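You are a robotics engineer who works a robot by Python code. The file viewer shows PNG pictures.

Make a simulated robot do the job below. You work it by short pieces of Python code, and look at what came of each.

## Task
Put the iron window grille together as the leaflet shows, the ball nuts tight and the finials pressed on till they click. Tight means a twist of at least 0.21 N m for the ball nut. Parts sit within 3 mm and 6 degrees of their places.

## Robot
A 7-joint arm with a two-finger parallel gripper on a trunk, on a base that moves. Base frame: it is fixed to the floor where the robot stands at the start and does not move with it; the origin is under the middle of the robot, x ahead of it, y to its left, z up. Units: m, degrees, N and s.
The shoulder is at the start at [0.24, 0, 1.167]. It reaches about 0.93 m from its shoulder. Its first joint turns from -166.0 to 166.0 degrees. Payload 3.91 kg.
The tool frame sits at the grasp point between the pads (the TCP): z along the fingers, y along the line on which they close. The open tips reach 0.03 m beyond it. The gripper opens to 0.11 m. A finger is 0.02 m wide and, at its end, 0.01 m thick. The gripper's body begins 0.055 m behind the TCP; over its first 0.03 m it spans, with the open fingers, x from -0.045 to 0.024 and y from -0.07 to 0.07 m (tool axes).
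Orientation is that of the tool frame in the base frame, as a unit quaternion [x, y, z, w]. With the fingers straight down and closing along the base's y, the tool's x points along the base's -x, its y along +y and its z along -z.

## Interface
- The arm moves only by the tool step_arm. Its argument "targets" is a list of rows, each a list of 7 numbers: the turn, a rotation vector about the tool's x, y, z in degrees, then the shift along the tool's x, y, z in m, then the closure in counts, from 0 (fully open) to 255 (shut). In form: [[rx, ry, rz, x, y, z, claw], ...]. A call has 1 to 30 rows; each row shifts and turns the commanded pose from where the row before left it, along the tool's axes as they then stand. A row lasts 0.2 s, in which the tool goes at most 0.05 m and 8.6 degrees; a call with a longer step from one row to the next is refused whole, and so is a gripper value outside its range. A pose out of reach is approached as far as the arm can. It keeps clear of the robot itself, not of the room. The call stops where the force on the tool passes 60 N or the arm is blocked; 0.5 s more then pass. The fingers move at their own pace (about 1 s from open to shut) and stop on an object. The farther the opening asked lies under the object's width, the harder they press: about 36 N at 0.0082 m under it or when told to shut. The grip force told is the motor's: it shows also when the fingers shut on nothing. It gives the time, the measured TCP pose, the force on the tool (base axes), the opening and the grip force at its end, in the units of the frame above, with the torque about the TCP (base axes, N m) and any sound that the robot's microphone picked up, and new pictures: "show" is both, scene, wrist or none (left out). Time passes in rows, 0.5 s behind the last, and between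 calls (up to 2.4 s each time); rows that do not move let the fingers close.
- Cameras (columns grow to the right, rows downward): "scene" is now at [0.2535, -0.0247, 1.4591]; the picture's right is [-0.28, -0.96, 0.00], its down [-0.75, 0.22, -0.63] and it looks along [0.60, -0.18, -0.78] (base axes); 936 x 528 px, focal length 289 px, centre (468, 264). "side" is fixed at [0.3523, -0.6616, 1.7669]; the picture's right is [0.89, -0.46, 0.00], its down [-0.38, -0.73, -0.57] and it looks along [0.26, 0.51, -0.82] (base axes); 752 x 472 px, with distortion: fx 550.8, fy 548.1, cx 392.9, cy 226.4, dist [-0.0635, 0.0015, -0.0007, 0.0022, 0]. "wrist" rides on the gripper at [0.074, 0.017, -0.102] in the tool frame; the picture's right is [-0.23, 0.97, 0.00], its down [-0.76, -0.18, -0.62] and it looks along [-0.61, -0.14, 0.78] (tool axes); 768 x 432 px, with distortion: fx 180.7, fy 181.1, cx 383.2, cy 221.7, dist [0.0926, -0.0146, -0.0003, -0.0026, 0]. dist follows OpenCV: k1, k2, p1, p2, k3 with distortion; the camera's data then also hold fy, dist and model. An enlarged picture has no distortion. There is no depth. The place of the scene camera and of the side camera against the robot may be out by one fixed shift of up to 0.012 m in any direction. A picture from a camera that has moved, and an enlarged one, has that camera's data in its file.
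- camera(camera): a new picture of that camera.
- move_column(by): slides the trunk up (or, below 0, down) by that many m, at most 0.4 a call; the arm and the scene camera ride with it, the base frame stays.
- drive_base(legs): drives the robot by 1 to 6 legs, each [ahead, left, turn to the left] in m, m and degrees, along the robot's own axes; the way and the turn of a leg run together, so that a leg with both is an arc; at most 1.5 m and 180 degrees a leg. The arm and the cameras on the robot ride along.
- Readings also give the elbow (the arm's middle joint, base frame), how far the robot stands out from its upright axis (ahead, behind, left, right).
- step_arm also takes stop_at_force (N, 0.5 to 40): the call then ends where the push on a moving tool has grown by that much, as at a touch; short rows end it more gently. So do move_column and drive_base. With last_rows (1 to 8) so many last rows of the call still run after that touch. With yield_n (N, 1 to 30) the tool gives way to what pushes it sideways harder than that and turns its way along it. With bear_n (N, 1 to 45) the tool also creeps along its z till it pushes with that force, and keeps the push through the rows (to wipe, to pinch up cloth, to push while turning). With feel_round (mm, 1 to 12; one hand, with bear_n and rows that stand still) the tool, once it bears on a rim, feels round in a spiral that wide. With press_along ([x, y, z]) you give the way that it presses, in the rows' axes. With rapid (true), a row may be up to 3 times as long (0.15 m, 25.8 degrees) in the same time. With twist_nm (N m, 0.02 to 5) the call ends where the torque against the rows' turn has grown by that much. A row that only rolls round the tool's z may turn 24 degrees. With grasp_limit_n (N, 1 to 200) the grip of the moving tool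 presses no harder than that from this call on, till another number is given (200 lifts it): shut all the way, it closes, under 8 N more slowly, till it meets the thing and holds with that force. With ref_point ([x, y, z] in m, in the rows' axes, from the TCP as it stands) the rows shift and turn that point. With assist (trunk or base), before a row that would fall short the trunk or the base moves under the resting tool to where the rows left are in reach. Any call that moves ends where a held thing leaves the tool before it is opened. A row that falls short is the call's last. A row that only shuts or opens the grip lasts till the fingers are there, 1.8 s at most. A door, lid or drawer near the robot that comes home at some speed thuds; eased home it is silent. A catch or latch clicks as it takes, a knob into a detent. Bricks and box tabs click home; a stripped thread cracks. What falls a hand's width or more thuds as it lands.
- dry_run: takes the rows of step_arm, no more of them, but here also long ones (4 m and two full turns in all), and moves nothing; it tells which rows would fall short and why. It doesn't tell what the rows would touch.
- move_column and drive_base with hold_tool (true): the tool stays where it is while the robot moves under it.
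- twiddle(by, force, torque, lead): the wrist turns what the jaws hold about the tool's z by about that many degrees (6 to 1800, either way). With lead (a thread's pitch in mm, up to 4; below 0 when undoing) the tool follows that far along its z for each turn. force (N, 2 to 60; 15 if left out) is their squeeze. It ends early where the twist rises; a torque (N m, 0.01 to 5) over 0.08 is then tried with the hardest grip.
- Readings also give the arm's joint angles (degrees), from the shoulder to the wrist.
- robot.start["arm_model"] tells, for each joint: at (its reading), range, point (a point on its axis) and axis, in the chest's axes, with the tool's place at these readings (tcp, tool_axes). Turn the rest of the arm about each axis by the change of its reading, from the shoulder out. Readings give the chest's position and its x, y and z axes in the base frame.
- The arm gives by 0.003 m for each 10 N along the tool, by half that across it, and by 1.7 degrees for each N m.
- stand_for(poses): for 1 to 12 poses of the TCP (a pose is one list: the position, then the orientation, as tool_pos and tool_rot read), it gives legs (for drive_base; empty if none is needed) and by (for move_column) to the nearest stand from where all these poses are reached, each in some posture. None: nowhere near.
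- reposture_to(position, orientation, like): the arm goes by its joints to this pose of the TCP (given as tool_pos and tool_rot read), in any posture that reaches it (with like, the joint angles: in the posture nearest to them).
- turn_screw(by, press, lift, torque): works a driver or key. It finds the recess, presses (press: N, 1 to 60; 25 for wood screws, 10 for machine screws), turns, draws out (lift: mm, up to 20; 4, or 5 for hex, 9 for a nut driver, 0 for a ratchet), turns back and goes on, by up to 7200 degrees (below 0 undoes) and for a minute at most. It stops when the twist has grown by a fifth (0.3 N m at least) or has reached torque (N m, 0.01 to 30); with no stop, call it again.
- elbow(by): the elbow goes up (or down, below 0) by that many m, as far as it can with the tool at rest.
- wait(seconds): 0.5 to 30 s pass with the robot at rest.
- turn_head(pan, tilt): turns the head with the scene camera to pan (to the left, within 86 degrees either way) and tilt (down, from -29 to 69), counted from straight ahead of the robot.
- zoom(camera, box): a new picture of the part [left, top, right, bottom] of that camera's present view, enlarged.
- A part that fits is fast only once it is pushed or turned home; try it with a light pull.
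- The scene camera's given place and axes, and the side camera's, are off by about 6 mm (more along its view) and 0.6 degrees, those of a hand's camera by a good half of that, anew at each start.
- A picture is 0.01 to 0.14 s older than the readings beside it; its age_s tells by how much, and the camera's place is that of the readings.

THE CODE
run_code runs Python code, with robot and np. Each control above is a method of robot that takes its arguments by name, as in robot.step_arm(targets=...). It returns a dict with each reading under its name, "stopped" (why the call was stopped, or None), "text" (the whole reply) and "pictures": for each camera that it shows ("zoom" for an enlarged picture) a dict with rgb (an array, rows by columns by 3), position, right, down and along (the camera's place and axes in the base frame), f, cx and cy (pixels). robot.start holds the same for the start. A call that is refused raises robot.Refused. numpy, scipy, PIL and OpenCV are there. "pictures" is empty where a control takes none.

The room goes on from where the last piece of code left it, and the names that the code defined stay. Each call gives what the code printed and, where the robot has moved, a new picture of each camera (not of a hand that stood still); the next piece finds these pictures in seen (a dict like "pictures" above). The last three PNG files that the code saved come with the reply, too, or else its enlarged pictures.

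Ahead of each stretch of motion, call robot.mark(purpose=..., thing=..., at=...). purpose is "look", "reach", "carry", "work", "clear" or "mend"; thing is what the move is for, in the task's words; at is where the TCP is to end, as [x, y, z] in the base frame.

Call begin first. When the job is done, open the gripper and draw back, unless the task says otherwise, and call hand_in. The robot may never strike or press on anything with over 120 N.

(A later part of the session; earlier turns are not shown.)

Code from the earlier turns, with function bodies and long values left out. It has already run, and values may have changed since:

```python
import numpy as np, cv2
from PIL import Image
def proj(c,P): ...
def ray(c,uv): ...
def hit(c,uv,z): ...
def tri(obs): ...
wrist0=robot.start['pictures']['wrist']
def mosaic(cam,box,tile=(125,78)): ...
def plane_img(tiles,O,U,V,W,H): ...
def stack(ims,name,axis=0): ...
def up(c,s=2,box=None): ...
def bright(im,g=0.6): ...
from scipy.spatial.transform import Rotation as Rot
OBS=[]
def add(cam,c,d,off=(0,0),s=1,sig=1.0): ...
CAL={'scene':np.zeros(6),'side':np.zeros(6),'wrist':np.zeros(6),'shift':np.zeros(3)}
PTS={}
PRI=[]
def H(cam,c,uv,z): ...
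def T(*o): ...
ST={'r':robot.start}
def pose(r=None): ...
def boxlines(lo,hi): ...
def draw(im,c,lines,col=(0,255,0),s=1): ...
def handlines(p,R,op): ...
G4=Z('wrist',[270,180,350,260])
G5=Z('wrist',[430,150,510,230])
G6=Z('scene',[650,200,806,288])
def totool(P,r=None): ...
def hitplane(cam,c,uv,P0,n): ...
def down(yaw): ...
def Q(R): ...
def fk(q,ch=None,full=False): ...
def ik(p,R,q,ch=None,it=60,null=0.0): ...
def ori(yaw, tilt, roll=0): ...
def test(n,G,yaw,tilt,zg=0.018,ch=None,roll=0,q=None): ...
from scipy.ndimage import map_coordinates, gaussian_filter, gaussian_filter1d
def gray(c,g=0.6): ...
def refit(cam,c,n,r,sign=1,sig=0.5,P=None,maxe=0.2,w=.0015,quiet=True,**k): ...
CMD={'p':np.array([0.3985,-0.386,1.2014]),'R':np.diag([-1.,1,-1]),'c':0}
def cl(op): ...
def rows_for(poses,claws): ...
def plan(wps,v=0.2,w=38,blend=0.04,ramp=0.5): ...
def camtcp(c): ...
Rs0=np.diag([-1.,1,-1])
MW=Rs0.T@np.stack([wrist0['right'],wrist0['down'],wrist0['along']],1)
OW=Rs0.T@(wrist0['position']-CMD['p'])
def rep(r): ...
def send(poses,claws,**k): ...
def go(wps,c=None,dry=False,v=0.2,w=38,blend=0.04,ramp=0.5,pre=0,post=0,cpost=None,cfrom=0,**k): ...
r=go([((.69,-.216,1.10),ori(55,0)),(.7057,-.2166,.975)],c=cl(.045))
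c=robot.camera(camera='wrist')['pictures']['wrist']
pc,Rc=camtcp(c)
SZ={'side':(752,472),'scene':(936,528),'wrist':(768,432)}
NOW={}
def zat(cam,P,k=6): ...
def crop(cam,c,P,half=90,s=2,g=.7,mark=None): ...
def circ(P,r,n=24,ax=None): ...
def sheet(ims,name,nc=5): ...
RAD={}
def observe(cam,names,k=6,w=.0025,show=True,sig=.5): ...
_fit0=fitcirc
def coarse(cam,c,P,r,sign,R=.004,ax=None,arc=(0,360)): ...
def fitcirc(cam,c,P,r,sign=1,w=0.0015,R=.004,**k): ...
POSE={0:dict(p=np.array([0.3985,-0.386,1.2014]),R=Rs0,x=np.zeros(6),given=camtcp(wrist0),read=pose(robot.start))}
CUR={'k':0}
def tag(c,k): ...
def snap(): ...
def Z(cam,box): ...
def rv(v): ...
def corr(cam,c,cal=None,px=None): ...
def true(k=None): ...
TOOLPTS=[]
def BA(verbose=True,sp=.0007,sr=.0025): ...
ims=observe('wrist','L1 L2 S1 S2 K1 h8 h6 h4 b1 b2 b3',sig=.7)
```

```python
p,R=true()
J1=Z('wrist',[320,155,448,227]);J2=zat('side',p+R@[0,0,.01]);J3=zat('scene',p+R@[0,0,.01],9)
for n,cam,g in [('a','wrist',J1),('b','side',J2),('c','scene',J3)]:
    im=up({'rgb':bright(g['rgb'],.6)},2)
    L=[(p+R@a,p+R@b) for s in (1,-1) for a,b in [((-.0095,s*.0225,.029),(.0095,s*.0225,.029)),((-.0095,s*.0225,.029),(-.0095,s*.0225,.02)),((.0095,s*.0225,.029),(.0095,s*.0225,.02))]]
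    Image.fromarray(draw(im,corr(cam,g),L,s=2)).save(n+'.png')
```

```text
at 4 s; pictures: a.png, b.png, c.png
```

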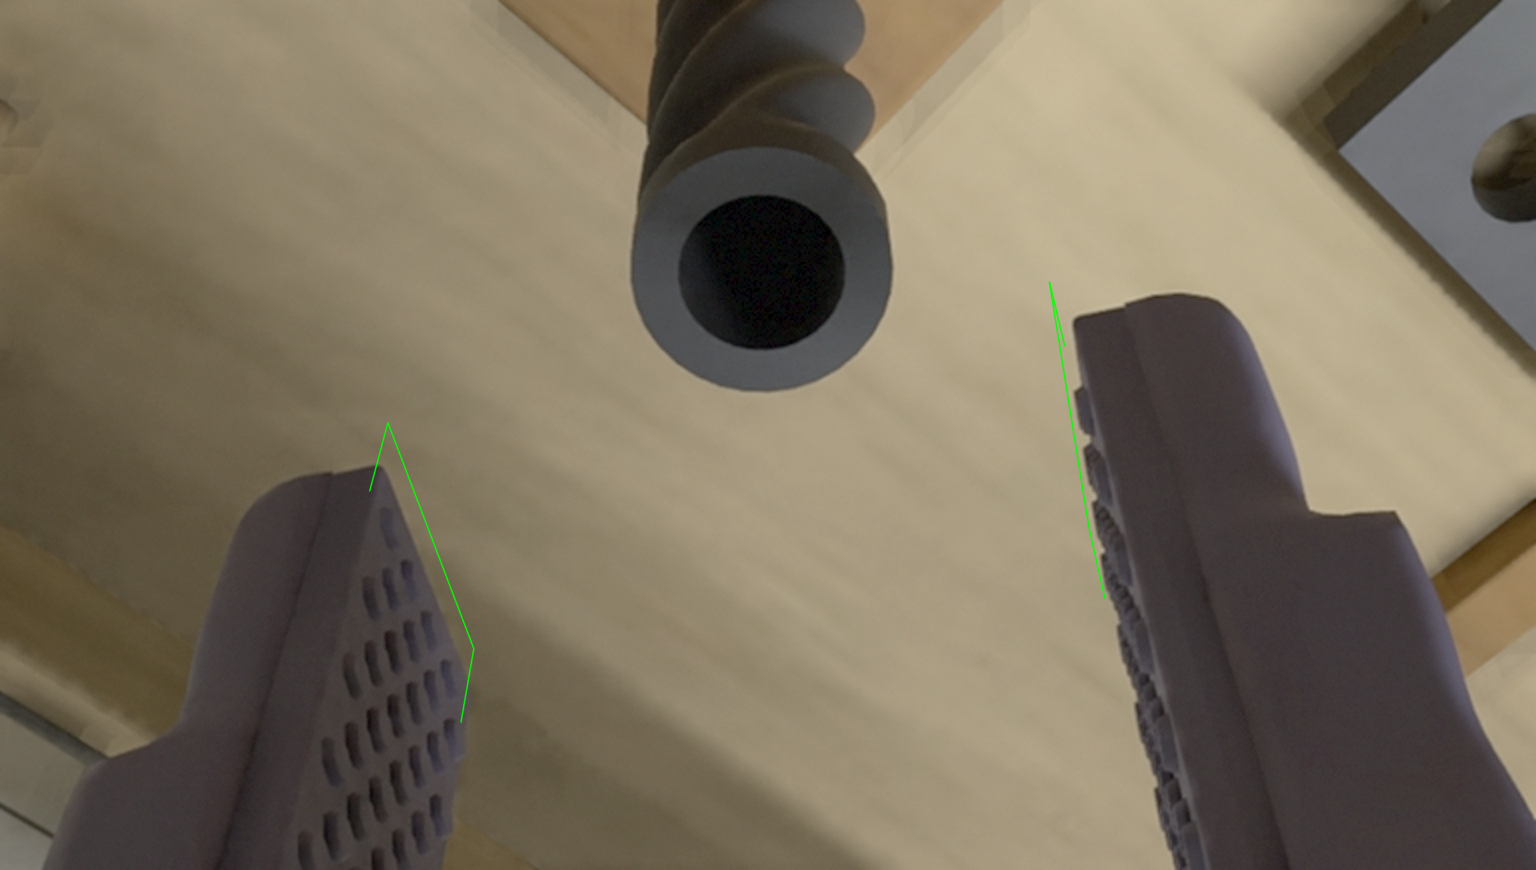

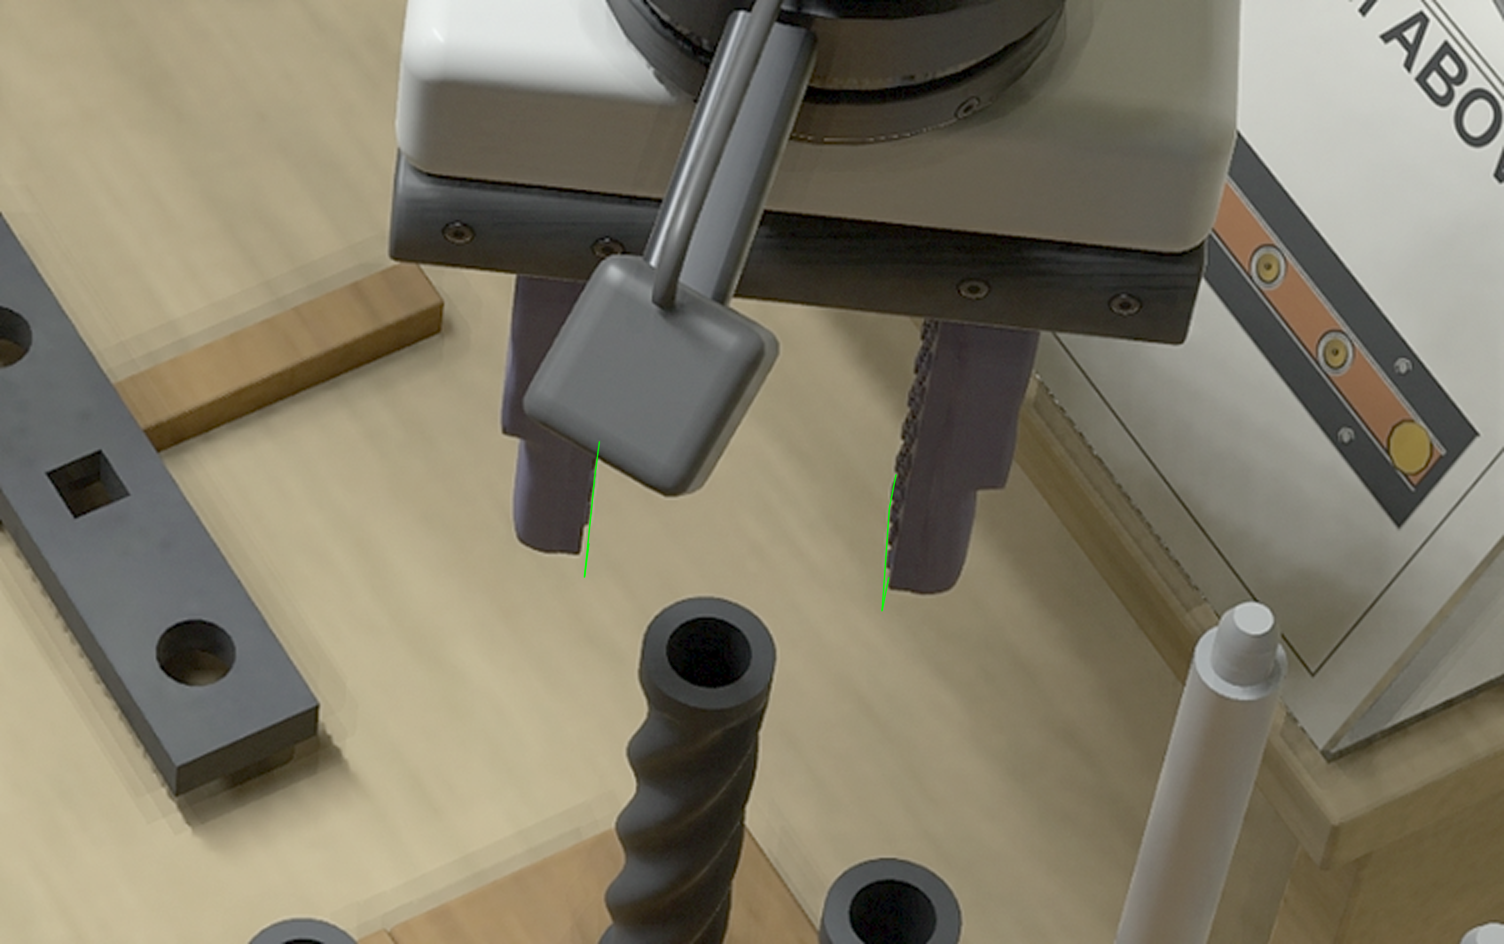

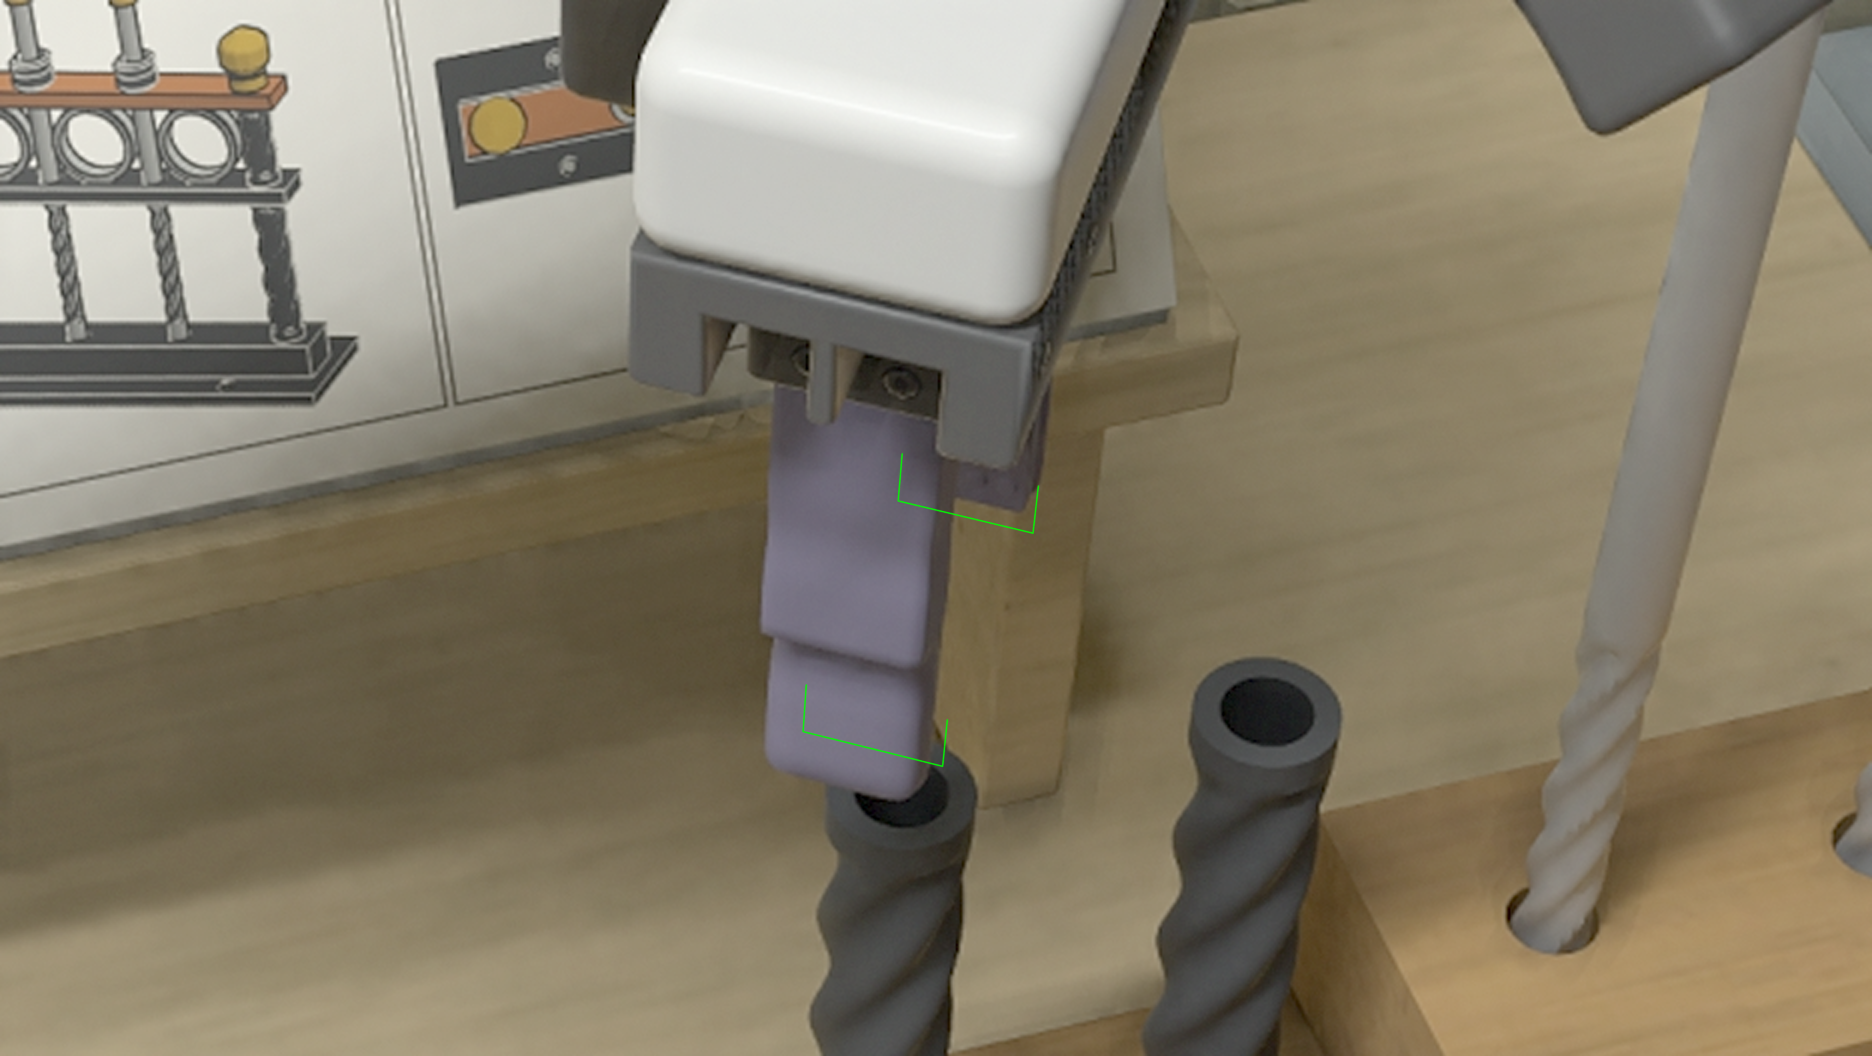

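```python
def lite(c): return {k:v for k,v in c.items() if k not in('rgb','_g')}
tz=.028;hw=.0095
TOOLPTS[:]=[]
h=.0235
for cam,c,X,uv,s in [('wrist',J1,(hw,-h,tz),(383,465),2),('wrist',J1,(-hw,-h,tz),(470,690),2),('wrist',J1,(hw,h,tz),(1073,317),2),('side',J2,(hw,h,tz),(579,554),2),('side',J2,(hw,-h,tz),(890,590),2),('scene',J3,(hw,-h,tz),(1024,513),2)]:
    TOOLPTS.append((cam,lite(c),1,np.array(X),np.array(uv)/2,1.5))
h=.056
for cam,c,X,uv in [('wrist',G4,(hw,-h,tz),(401,117)),('wrist',G4,(-hw,-h,tz),(456,212)),('wrist',G5,(hw,h,tz),(300,115)),('wrist',G5,(-hw,h,tz),(298,234)),('scene',G6,(-hw,-h,tz),(526,229)),('scene',G6,(hw,-h,tz),(601,293))]:
    TOOLPTS.append((cam,lite(c),0,np.array(X),np.array(uv,float),2.5))
BA()
for n in 'L1 L2 S1 S2 PL PR b1 b2 b3 h0 h2 h4 h6 h8'.split(): print(n,PTS[n])
```

```text
scene [-0.4 -1.4 10. ] [-0.52  0.25 -0.12]
side [-3.6  2.5 -2. ] [ 0.28 -0.15  0.03]
wrist [ 0.5 -2.  -1.6] [-0.13 -0.02  0.18]
shift [-1.9 -1.5 -4. ] []
pose 0 [ 0.1 -0.1  0.5] [ 0.03 -0.09  0.  ] | cam [0. 0. 0.] [ 0. -0. -0.] | read [-2.2  1.   0. ]
pose 1 [-0.1  0.2 -0.4] [-0.03 -0.04  0.  ] | cam [-2.   0.6  1. ] [-0.17  0.07 -0.05] | read [-0.7  1.5  0. ]
rms 0.59 []
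L1 [ 0.7037 -0.2173  0.9134]
L2 [ 0.7037 -0.2714  0.9132]
S1 [ 0.6336 -0.2172  0.8693]
S2 [ 0.6335 -0.2713  0.8693]
PL [0.5436 0.1641 1.0158]
PR [ 0.5435 -0.1281  1.0155]
b1 [0.5436 0.0883 0.8313]
b2 [0.5436 0.0182 0.8313]
b3 [ 0.5435 -0.0519  0.8313]
h0 [0.6638 0.1642 0.8213]
h2 [0.6638 0.0882 0.8212]
h4 [0.6638 0.0182 0.8211]
h6 [ 0.6638 -0.0519  0.8211]
h8 [ 0.6637 -0.128   0.8211]
at 4 s; pictures: none, as the robot has not moved
```

```python
def grip(c=255,n=1,**k): return send([(CMD['p'],CMD['R'])]*n,[c]*n,**k)
G=PTS['L1'][:2]
r=go([(*G,.96),(*G,.927)],v=.08,post=1,cpost=255)
```

```text
t 5.9 stop None | pos [ 0.7011 -0.2175  0.928 ] -cmd mm [-2.6 -0.2  1. ] rot [-0.1  -0.05  0.03] F [-0.3, 0.8, 0.4] M [0.01, -0.01, 0.04] op 0.0198 36.0 q [-25.3, 90.0, 94.9, 101.1, 90.9, 85.0, 49.2] chest [0.1408, -0.0002, 1.167]
   > joints allow a turn about the tool's z of: [120.0, -220.0]
at 6 s; pictures: scene, wrist, side
```

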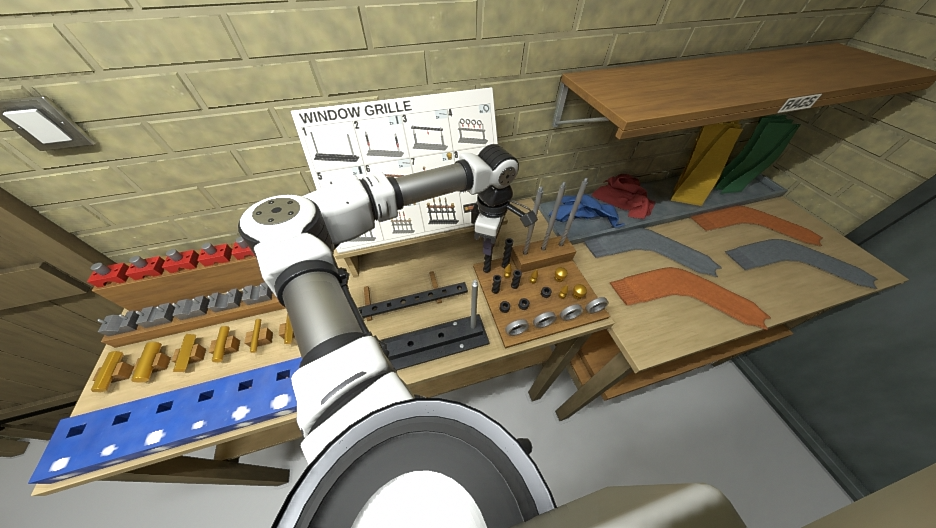

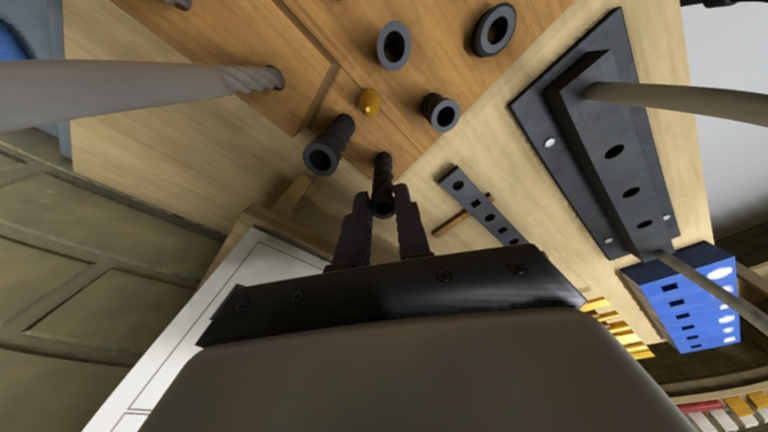

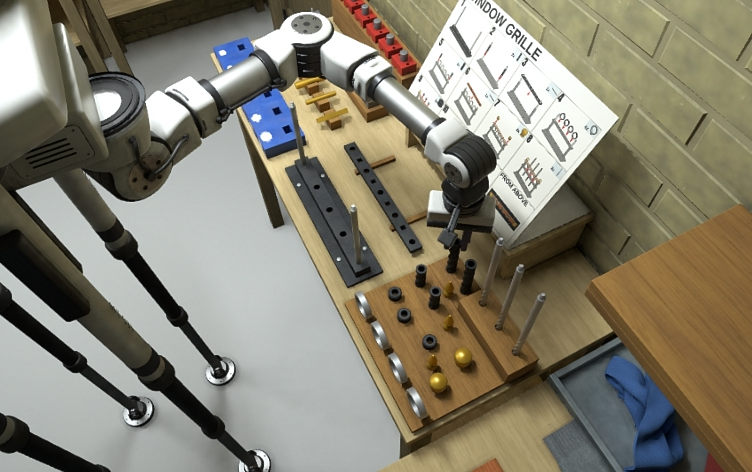

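```python
snap()
ims=observe('wrist','L2 S1 S2 K1 h8 h6 b1 b2 b3',sig=.7)
BA()
p,R=true();c=zat('wrist',PTS['L1'])
P,r_,e,uv=fitcirc('wrist',c,PTS['L1'],.0066,1);print(P,r_,e,R.T@(P-p))
Image.fromarray(bright(c['rgb'],.5)).save('a.png')
robot.mark(purpose='carry',thing='first long sleeve',at=[.5436,.1641,.962])
r=go([(*G,1.08),(.56,.13,1.16),(.5436,.1641,1.142)],blend=[.08,.03],v=.2)
```

```text
scene [-0.5 -1.2  9.5] [-0.54  0.22 -0.13]
side [-3.3  2.6 -2.2] [ 0.3  -0.19  0.02]
wrist [ 0.4 -2.  -1.7] [-0.14  0.01  0.18]
shift [-1.8 -1.6 -4. ] []
pose 0 [ 0.1 -0.   0.4] [ 0.04 -0.07  0.02] | cam [0. 0. 0.] [ 0. -0. -0.] | read [-2.2  1.   0. ]
pose 1 [-0.1  0.6 -0.5] [-0.03 -0.02  0.01] | cam [-2.   0.6  1. ] [-0.17  0.07 -0.05] | read [-0.7  1.5  0. ]
pose 2 [ 0.1 -0.6  0.1] [ 0.01 -0.03 -0.01] | cam [-2.3 -0.7  1. ] [-0.07 -0.02 -0.04] | read [-2.6 -0.2  1. ]
rms 0.57 []
[ 0.7043 -0.2172  0.9132] 0.0066464969659813895 0.020204782188411367 [-0.0009 -0.0001  0.0139]
t 9.7 stop None | pos [0.5423 0.165  1.1439] -cmd mm [-1.3  0.9  1.9] rot [-0.15 -0.21 -0.13] F [0.3, -0.7, -1.8] M [0.01, 0.01, 0.0] op 0.0198 36.1 q [-94.9, 103.3, 65.3, 126.2, 64.2, 101.0, 88.4] chest [0.1389, -0.0, 1.1684]
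   > joints allow a turn about the tool's z of: [90.0, -40.0]
at 10 s; pictures: scene, wrist, side, a.png
```

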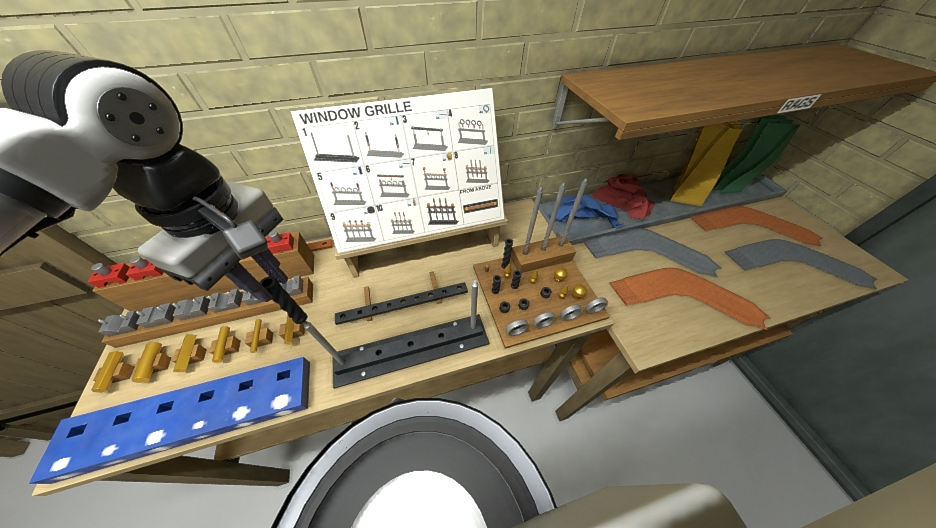

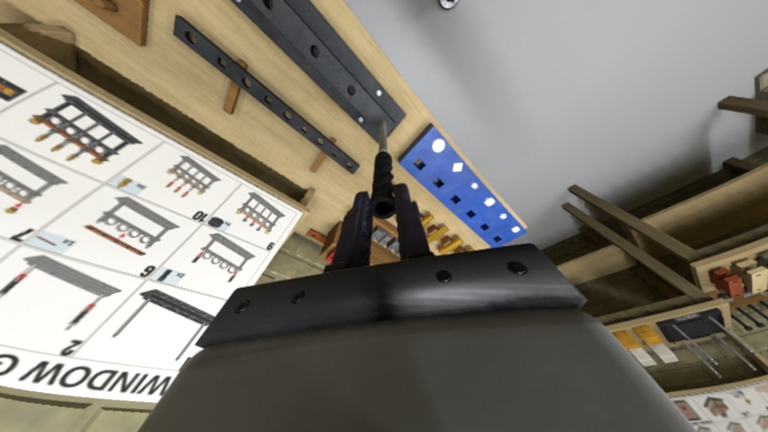

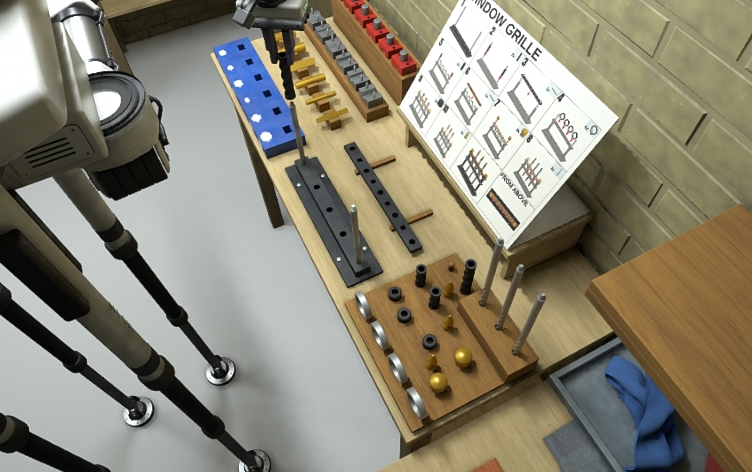

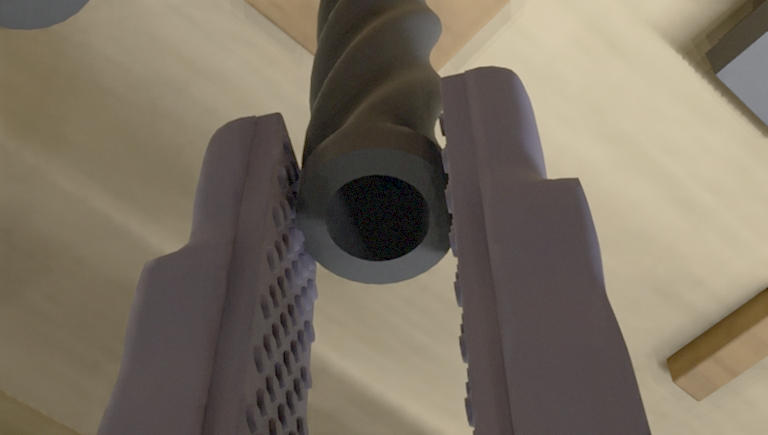

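```python
snap()
ims=observe('wrist','h0 h2 h4 h6 h8 b1 b2',sig=.7)
BA()
p,R=true();B=p+R@[-.0009,-.0001,.1139];print('predicted bottom',B,PTS['PL'])
def facing(cam,c,P,half=80):
    d=corr(cam,c)['position']-P;a=np.degrees(np.arctan2(d[1],d[0]));return (a-half,a+half)
def rel(B,rB,Tg,rT,cams=('scene','side'),k=8,name='a.png',sB=0,sT=0,hw=.022,arcT=None,Rs=.003):
    ob=[];ot=[];ims=[];off=[]
    for cam in cams:
        c=zat(cam,(B+Tg)/2,k)
        Pt,rt,et,ut=fitcirc(cam,c,Tg,rT,sT,R=Rs,**({'arc':facing(cam,c,Tg,arcT),'fixr':True} if arcT else {}))
        Pb,rb,eb,ub=fitcirc(cam,c,B,rB,sB,arc=facing(cam,c,B),fixr=True,R=Rs)
        d=Pb-Pt;d[2]=0;off.append((corr(cam,c),proj(corr(cam,c),Pb-(Pt-Tg))))
        print(cam,'part-target mm',(d*1000).round(2)[:2],'target dev',((Pt-Tg)*1000).round(2)[:2],'fit',round(eb,2),round(et,2))
        half=int(c['f']*hw/((B-c['position'])@c['along']))
        ims.append(cv2.resize(crop(cam,c,(B+Tg)/2,half,4,mark=circ(Pt,rt)+circ(Pb,rb)),(600,600),interpolation=cv2.INTER_AREA))
    sheet(ims,name,len(ims))
    if len(off)>1:
        P,e=tri(off);print('triangulated part - target mm',((P-Tg)*1000).round(2),e,'in tool',(true()[1].T@(P-true()[0])*1000).round(1));return P
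Pb=rel(B,.0105,PTS['PL'],.003)
```

```text
scene [-0.5 -0.9 10.5] [-0.49  0.32 -0.19]
side [-3.5  1.9 -1.7] [ 0.2  -0.14 -0.01]
wrist [ 0.7 -2.  -1.7] [-0.12 -0.08  0.13]
shift [-1.8 -0.6 -4.3] []
pose 0 [0.3 0.3 0.2] [ 0.03 -0.12  0.03] | cam [0. 0. 0.] [ 0. -0. -0.] | read [-2.2  1.   0. ]
pose 1 [-0.1  0.5 -0.7] [-0.05 -0.    0.03] | cam [-2.   0.6  1. ] [-0.17  0.07 -0.05] | read [-0.7  1.5  0. ]
pose 2 [ 0.1 -0.8 -0.1] [-0.01 -0.01  0.  ] | cam [-2.3 -0.7  1. ] [-0.07 -0.02 -0.04] | read [-2.6 -0.2  1. ]
pose 3 [-0.2  0.   0.7] [-0.05 -0.03 -0.04] | cam [-2.1  0.6  3.6] [-0.14 -0.07 -0.12] | read [-1.3  0.9  1.9]
rms 0.57 []
predicted bottom [0.5441 0.1647 1.0288] [0.5434 0.1642 1.0149]
scene part-target mm [0.94 1.16] target dev [-0.06 -0.01] fit 0.04 0.06
side part-target mm [0.45 1.6 ] target dev [-0.02  0.08] fit 0.04 0.07
triangulated part - target mm [ 0.27  0.71 14.78] [0.0001, 0.0001] in tool [ -0.8   0.3 113. ]
at 10 s; pictures: a.png
```

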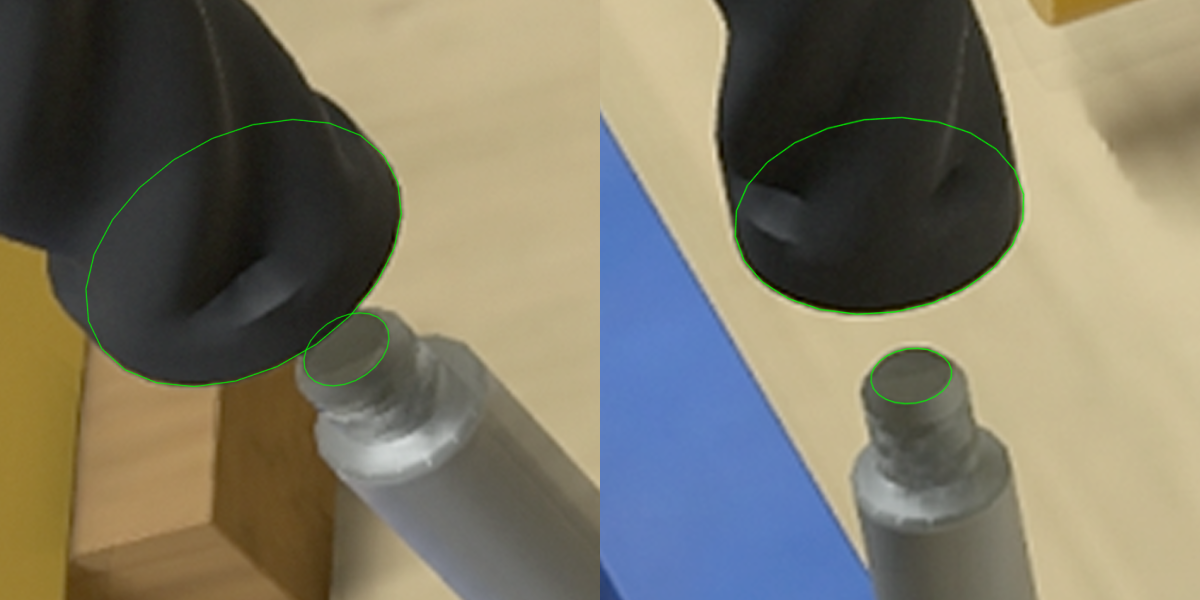

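```python
X=CMD['p'][:2]-np.array([.0003,.0007])
r=go([(*X,1.132),(*X,1.108)],v=.025,ramp=.2,blend=.002,stop_at_force=8)
if not r['stopped']:
    r=go([(*X,.963)],v=.09)
```

```text
t 11.6 stop None | pos [0.5429 0.165  1.1085] -cmd mm [-0.4  1.6  0.5] rot [-0.1  -0.05 -0.13] F [0.6, -0.2, -0.9] M [-0.01, -0.01, 0.03] op 0.0198 35.8 q [-95.2, 100.7, 69.7, 129.0, 68.6, 98.5, 87.7] chest [0.1391, 0.0001, 1.1683]
   > joints allow a turn about the tool's z of: [90.0, -70.0]
t 14.2 stop None | pos [0.5415 0.1633 0.9643] -cmd mm [-1.8 -0.1  1.3] rot [-0.1  -0.05 -0.08] F [0.1, 0.9, -0.5] M [0.06, -0.02, 0.0] op 0.0188 36.2 q [-95.8, 91.3, 90.4, 134.6, 89.3, 88.7, 86.3] chest [0.139, 0.0001, 1.1683]
   > joints allow a turn about the tool's z of: [80.0, -260.0]
at 14 s; pictures: scene, wrist, side
```

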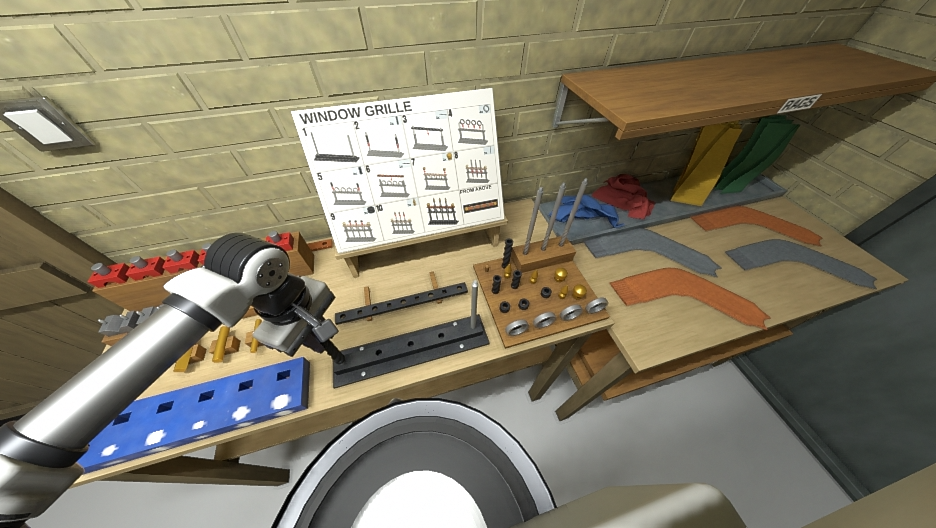

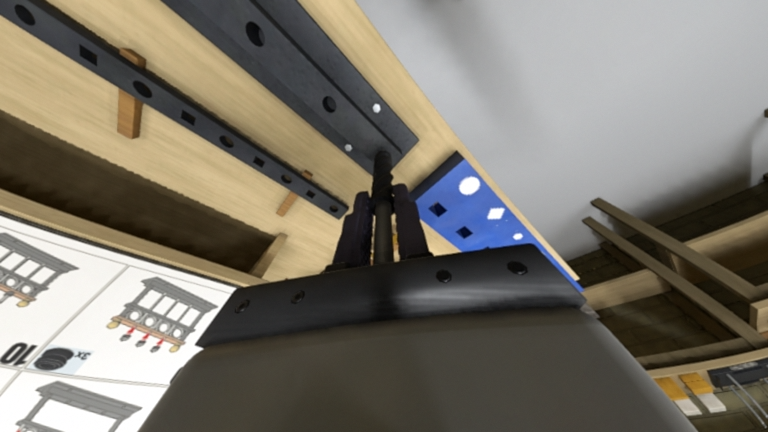

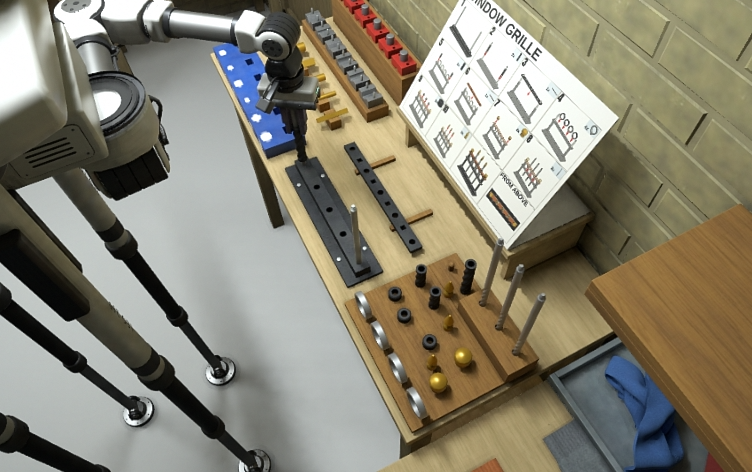

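```python
snap()
ims=observe('wrist','h0 h2 h4 h6 h8 b1 b2',sig=.7);BA(False)
p,R=true();print(POSE[CUR['k']]['x'])
L=[]
for z,r_ in [(-.105,.035),(-.12,.035),(-.135,.035),(-.15,.045),(-.17,.045)]: L+=circ(p+R@[0,0,z],r_)
ims=[]
for cam in ('side','scene'):
    c=zat(cam,p+R@[0,0,-.13],3.5);ims.append(cv2.resize(draw(bright(c['rgb'],.55).copy(),corr(cam,c),L),None,fx=1.3,fy=1.3))
Image.fromarray(ims[0]).save('a.png');Image.fromarray(ims[1]).save('b.png')
print(PTS['R1'],PTS['L2'])
```

```text
[ 0.0001  0.0001 -0.0004  0.0012 -0.0005  0.    ]
[ 0.7039 -0.3247  1.0658] [ 0.7035 -0.2711  0.9132]
at 14 s; pictures: a.png, b.png
```

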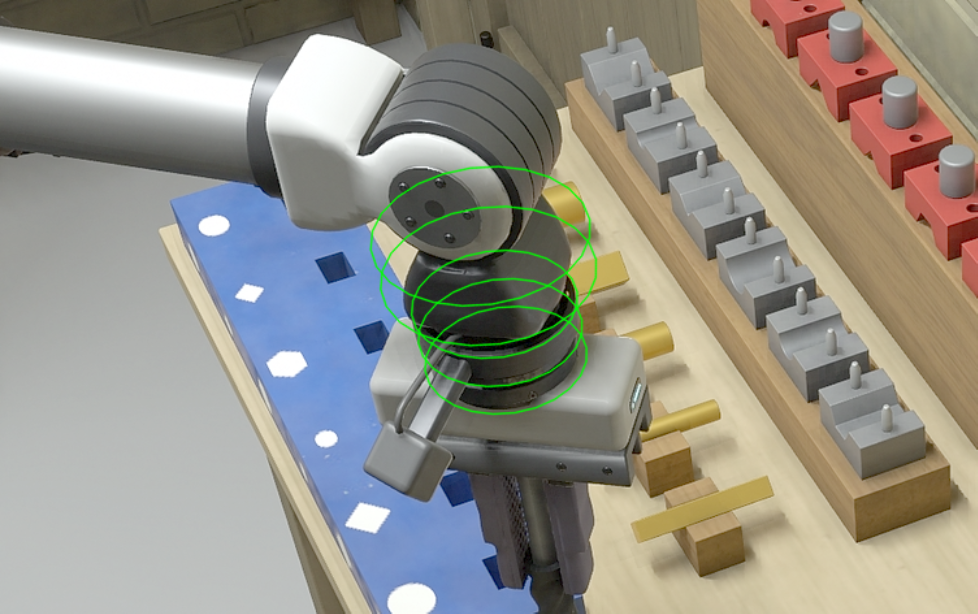

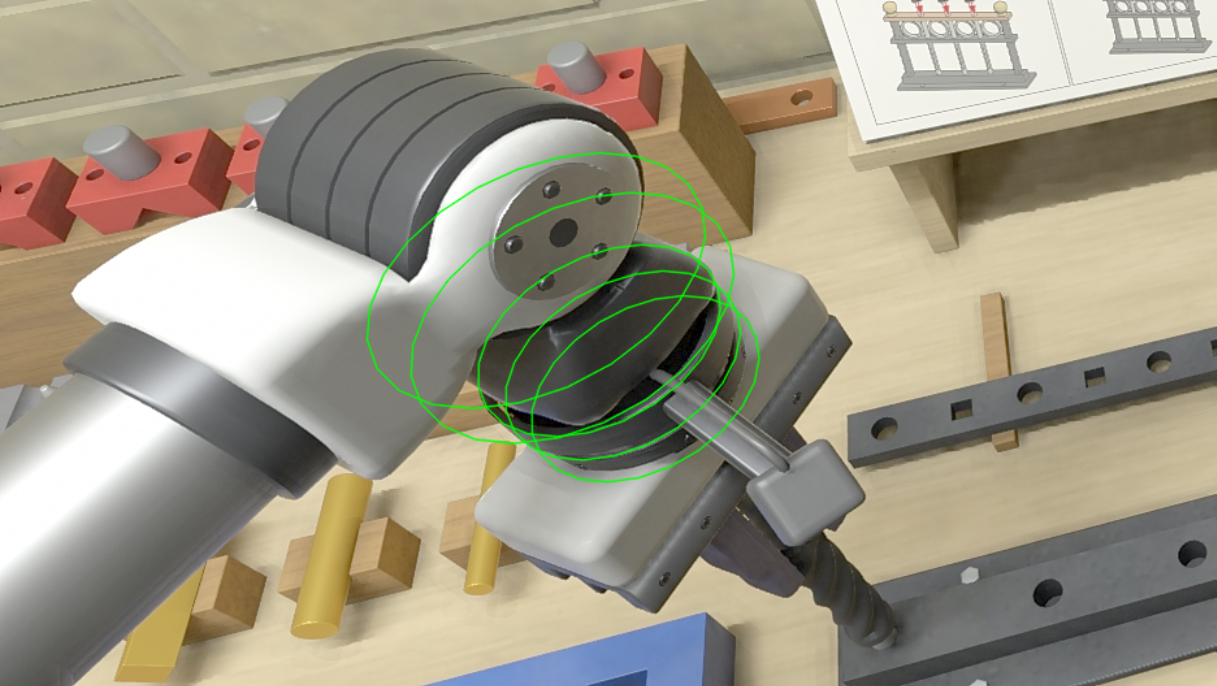

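```python
robot.mark(purpose='clear',thing='first long sleeve',at=[.5436,.1641,1.07])
X=CMD['p'][:2].copy();G=PTS['L2'][:2]
grip(cl(.04))
robot.mark(purpose='reach',thing='second long sleeve',at=[*G,.926])
r=go([(*X,1.10),(.70,-.255,1.09),(*G,1.02),(*G,.955)],blend=[.04,.05,.02],v=[.2,.22,.15,.1])
snap();ims=observe('wrist','L2 S1 S2 K1 K2 h8 b3 b2',sig=.7);BA();p,R=true();print(R.T@(PTS['L2']-p))
```

```text
t 14.9 stop None | pos [0.5416 0.1633 0.9643] -cmd mm [-1.7 -0.1  1.3] rot [-0.1  -0.05 -0.08] F [0.7, -0.2, 0.0] M [-0.02, -0.02, -0.03] op 0.0399 0.1 q [-95.8, 91.3, 90.4, 134.6, 89.4, 88.7, 86.3] chest [0.139, 0.0001, 1.1683]
   > mean force: [0.12, 0.22, -0.47]
   > joints allow a turn about the tool's z of: [80.0, -260.0]
t 19.6 stop None | pos [ 0.7007 -0.2682  0.9547] -cmd mm [-2.8  2.9 -0.3] rot [-0.05 -0.15 -0.08] F [-0.4, 0.5, 0.6] M [0.0, 0.0, -0.05] op 0.0399 0.0 q [-17.1, 98.2, 98.5, 96.0, 82.7, 80.7, 47.3] chest [0.1403, -0.0002, 1.1676]
   > joints allow a turn about the tool's z of: [120.0, -230.0]
scene [-0.4 -0.9 10.5] [-0.47  0.31 -0.2 ]
side [-3.6  1.9 -2. ] [ 0.2  -0.12 -0.03]
wrist [ 0.7 -2.  -1.6] [-0.14 -0.09  0.13]
shift [-1.9 -0.8 -4.1] []
pose 0 [0.3 0.1 0.5] [ 0.03 -0.12  0.04] | cam [0. 0. 0.] [ 0. -0. -0.] | read [-2.2  1.   0. ]
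pose 1 [ 0.   0.2 -0.5] [-0.07  0.01  0.03] | cam [-2.   0.6  1. ] [-0.17  0.07 -0.05] | read [-0.7  1.5  0. ]
pose 2 [ 0.2 -1.2  0.2] [-0.03 -0.    0.01] | cam [-2.3 -0.7  1. ] [-0.07 -0.02 -0.04] | read [-2.6 -0.2  1. ]
pose 3 [-0.2 -0.1  0.9] [-0.08 -0.03 -0.03] | cam [-2.1  0.6  3.6] [-0.14 -0.07 -0.12] | read [-1.3  0.9  1.9]
pose 4 [ 0.2 -0.  -0.5] [ 0.05 -0.03  0.01] | cam [-1.9 -0.4  0.8] [-0.08 -0.05 -0.05] | read [-1.8 -0.1  1.3]
pose 5 [-0.5  1.  -0.6] [ 0.03 -0.01 -0.02] | cam [-2.8  1.8  0.9] [ 0.06 -0.1   0.04] | read [-2.8  2.9 -0.3]
rms 0.55 []
[ 0.0007 -0.0014  0.0412]
at 20 s; pictures: scene, wrist, side, 168_zoom.png, 169_zoom.png, 170_zoom.png
```

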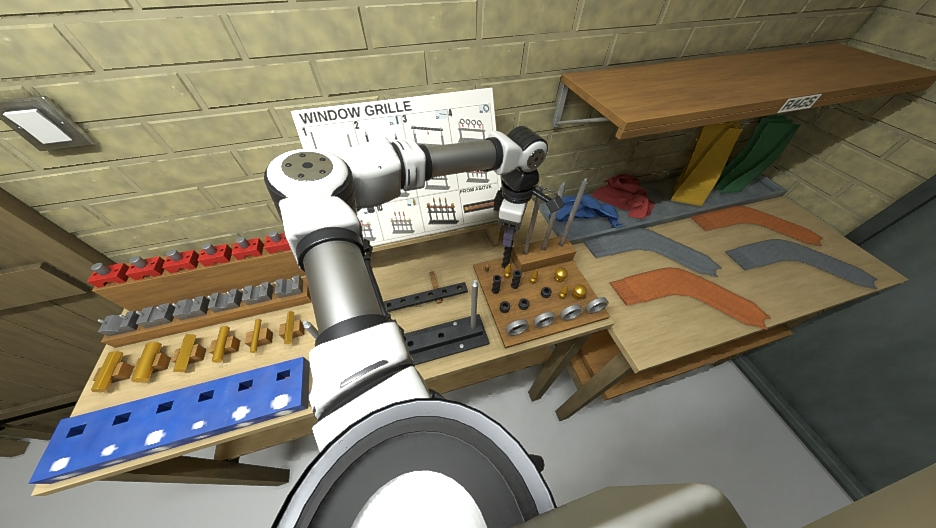

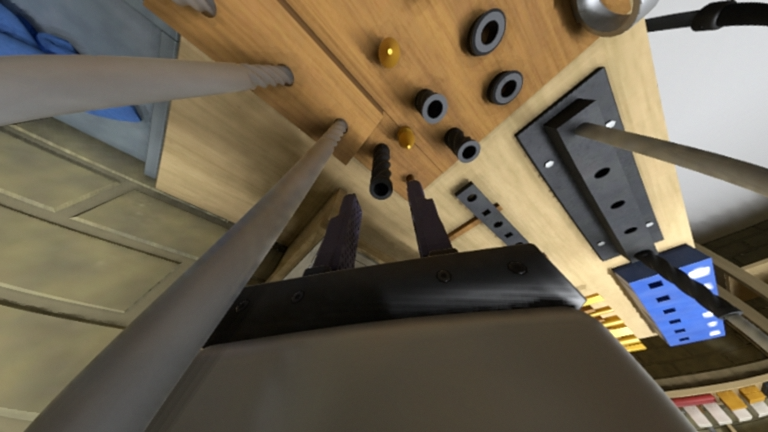

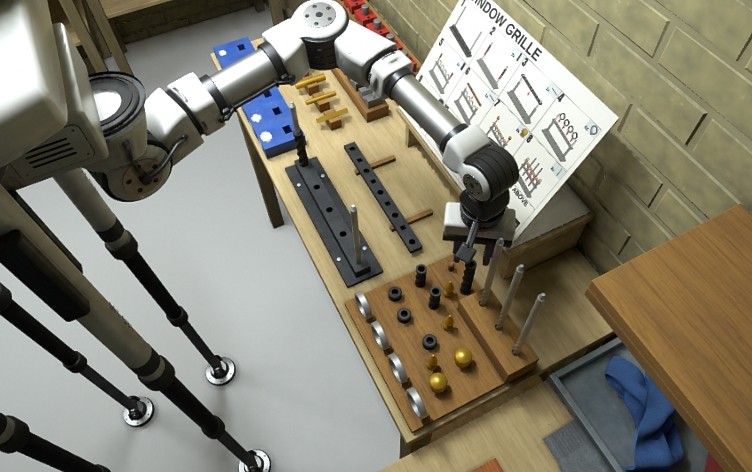

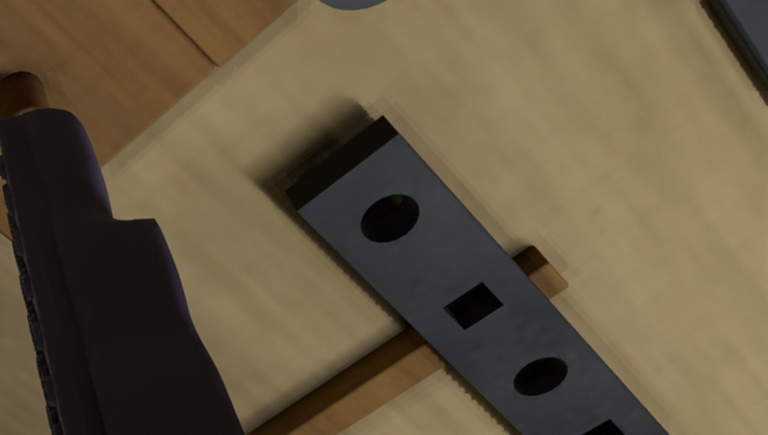

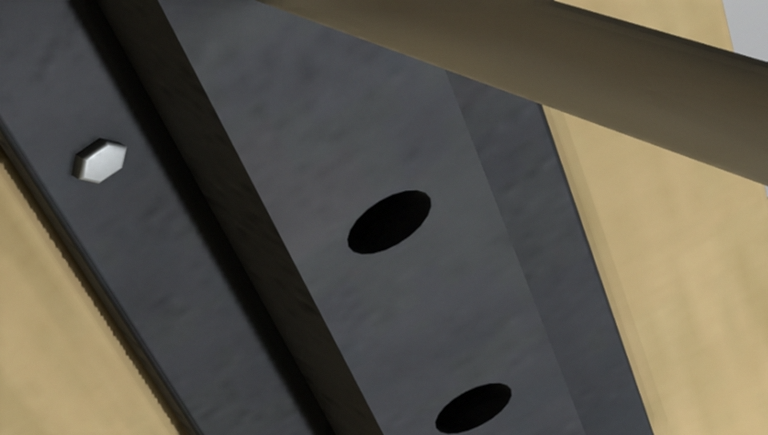

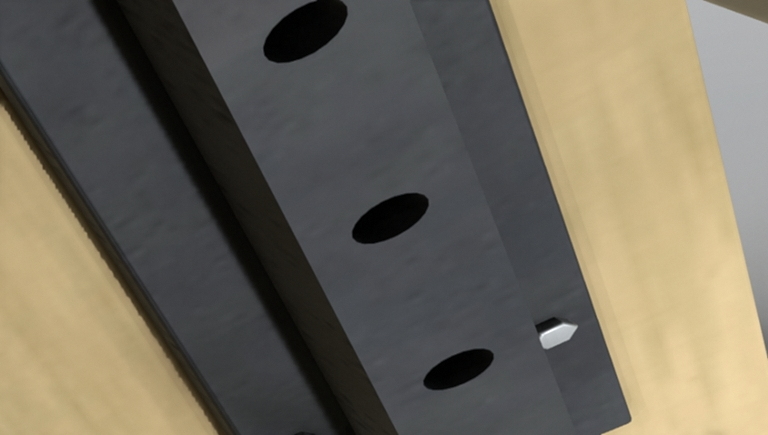

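```python
G=PTS['L2'][:2]+np.array([.0003,-.0005])
r=go([(*G,.927)],v=.07,post=1,cpost=255)
if not r['stopped'] and .017<r['opening']<.022:
    robot.mark(purpose='carry',thing='second long sleeve',at=[.5436,-.1281,.963])
    r=go([(*G,1.02),(.68,-.23,1.13),(.56,-.14,1.16),(.5436,-.1281,1.14)],blend=[.04,.06,.02],v=[.15,.2,.2,.15])
    snap();ims=observe('wrist','h6 h8 h4 b2 b1',sig=.7);BA(False);print(POSE[CUR['k']]['x'])
    p,R=true();B=p+R@[0,0,.1135];Pb=rel(B,.0105,PTS['PR'],.003)
```

```text
t 21.8 stop None | pos [ 0.7036 -0.2724  0.9273] -cmd mm [-0.5 -0.5  0.3] rot [ 0.    0.   -0.08] F [-0.1, 0.4, 0.5] M [-0.01, 0.0, 0.0] op 0.0197 35.8 q [-16.3, 96.0, 100.8, 95.1, 84.8, 78.7, 47.3] chest [0.1403, -0.0002, 1.1676]
   > joints allow a turn about the tool's z of: [120.0, -220.0]
t 25.0 stop None | pos [ 0.5418 -0.1276  1.1405] -cmd mm [-1.8  0.5  0.5] rot [-0.05 -0.15 -0.08] F [-0.7, 0.7, -1.5] M [0.02, -0.02, -0.01] op 0.0197 36.1 q [-49.0, 111.0, 67.3, 129.1, 59.7, 93.0, 39.9] chest [0.1403, -0.0002, 1.1676]
   > joints allow a turn about the tool's z of: [140.0, -220.0]
h4 wrist [0.6688 0.0153 0.8207] d 16.36 0.163 REJECTED
[ 0.0003  0.0007  0.0002  0.0029 -0.0013  0.0002]
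scene part-target mm [1.72 1.15] target dev [-0.95  0.32] fit 0.03 0.06
side part-target mm [2.06 4.05] target dev [-1.42 -1.68] fit 0.03 0.14
triangulated part - target mm [ 0.81  1.87 14.  ] [0.0006, 0.0006] in tool [ -0.7   0.2 111.1]
at 25 s; pictures: scene, wrist, side, a.png
```

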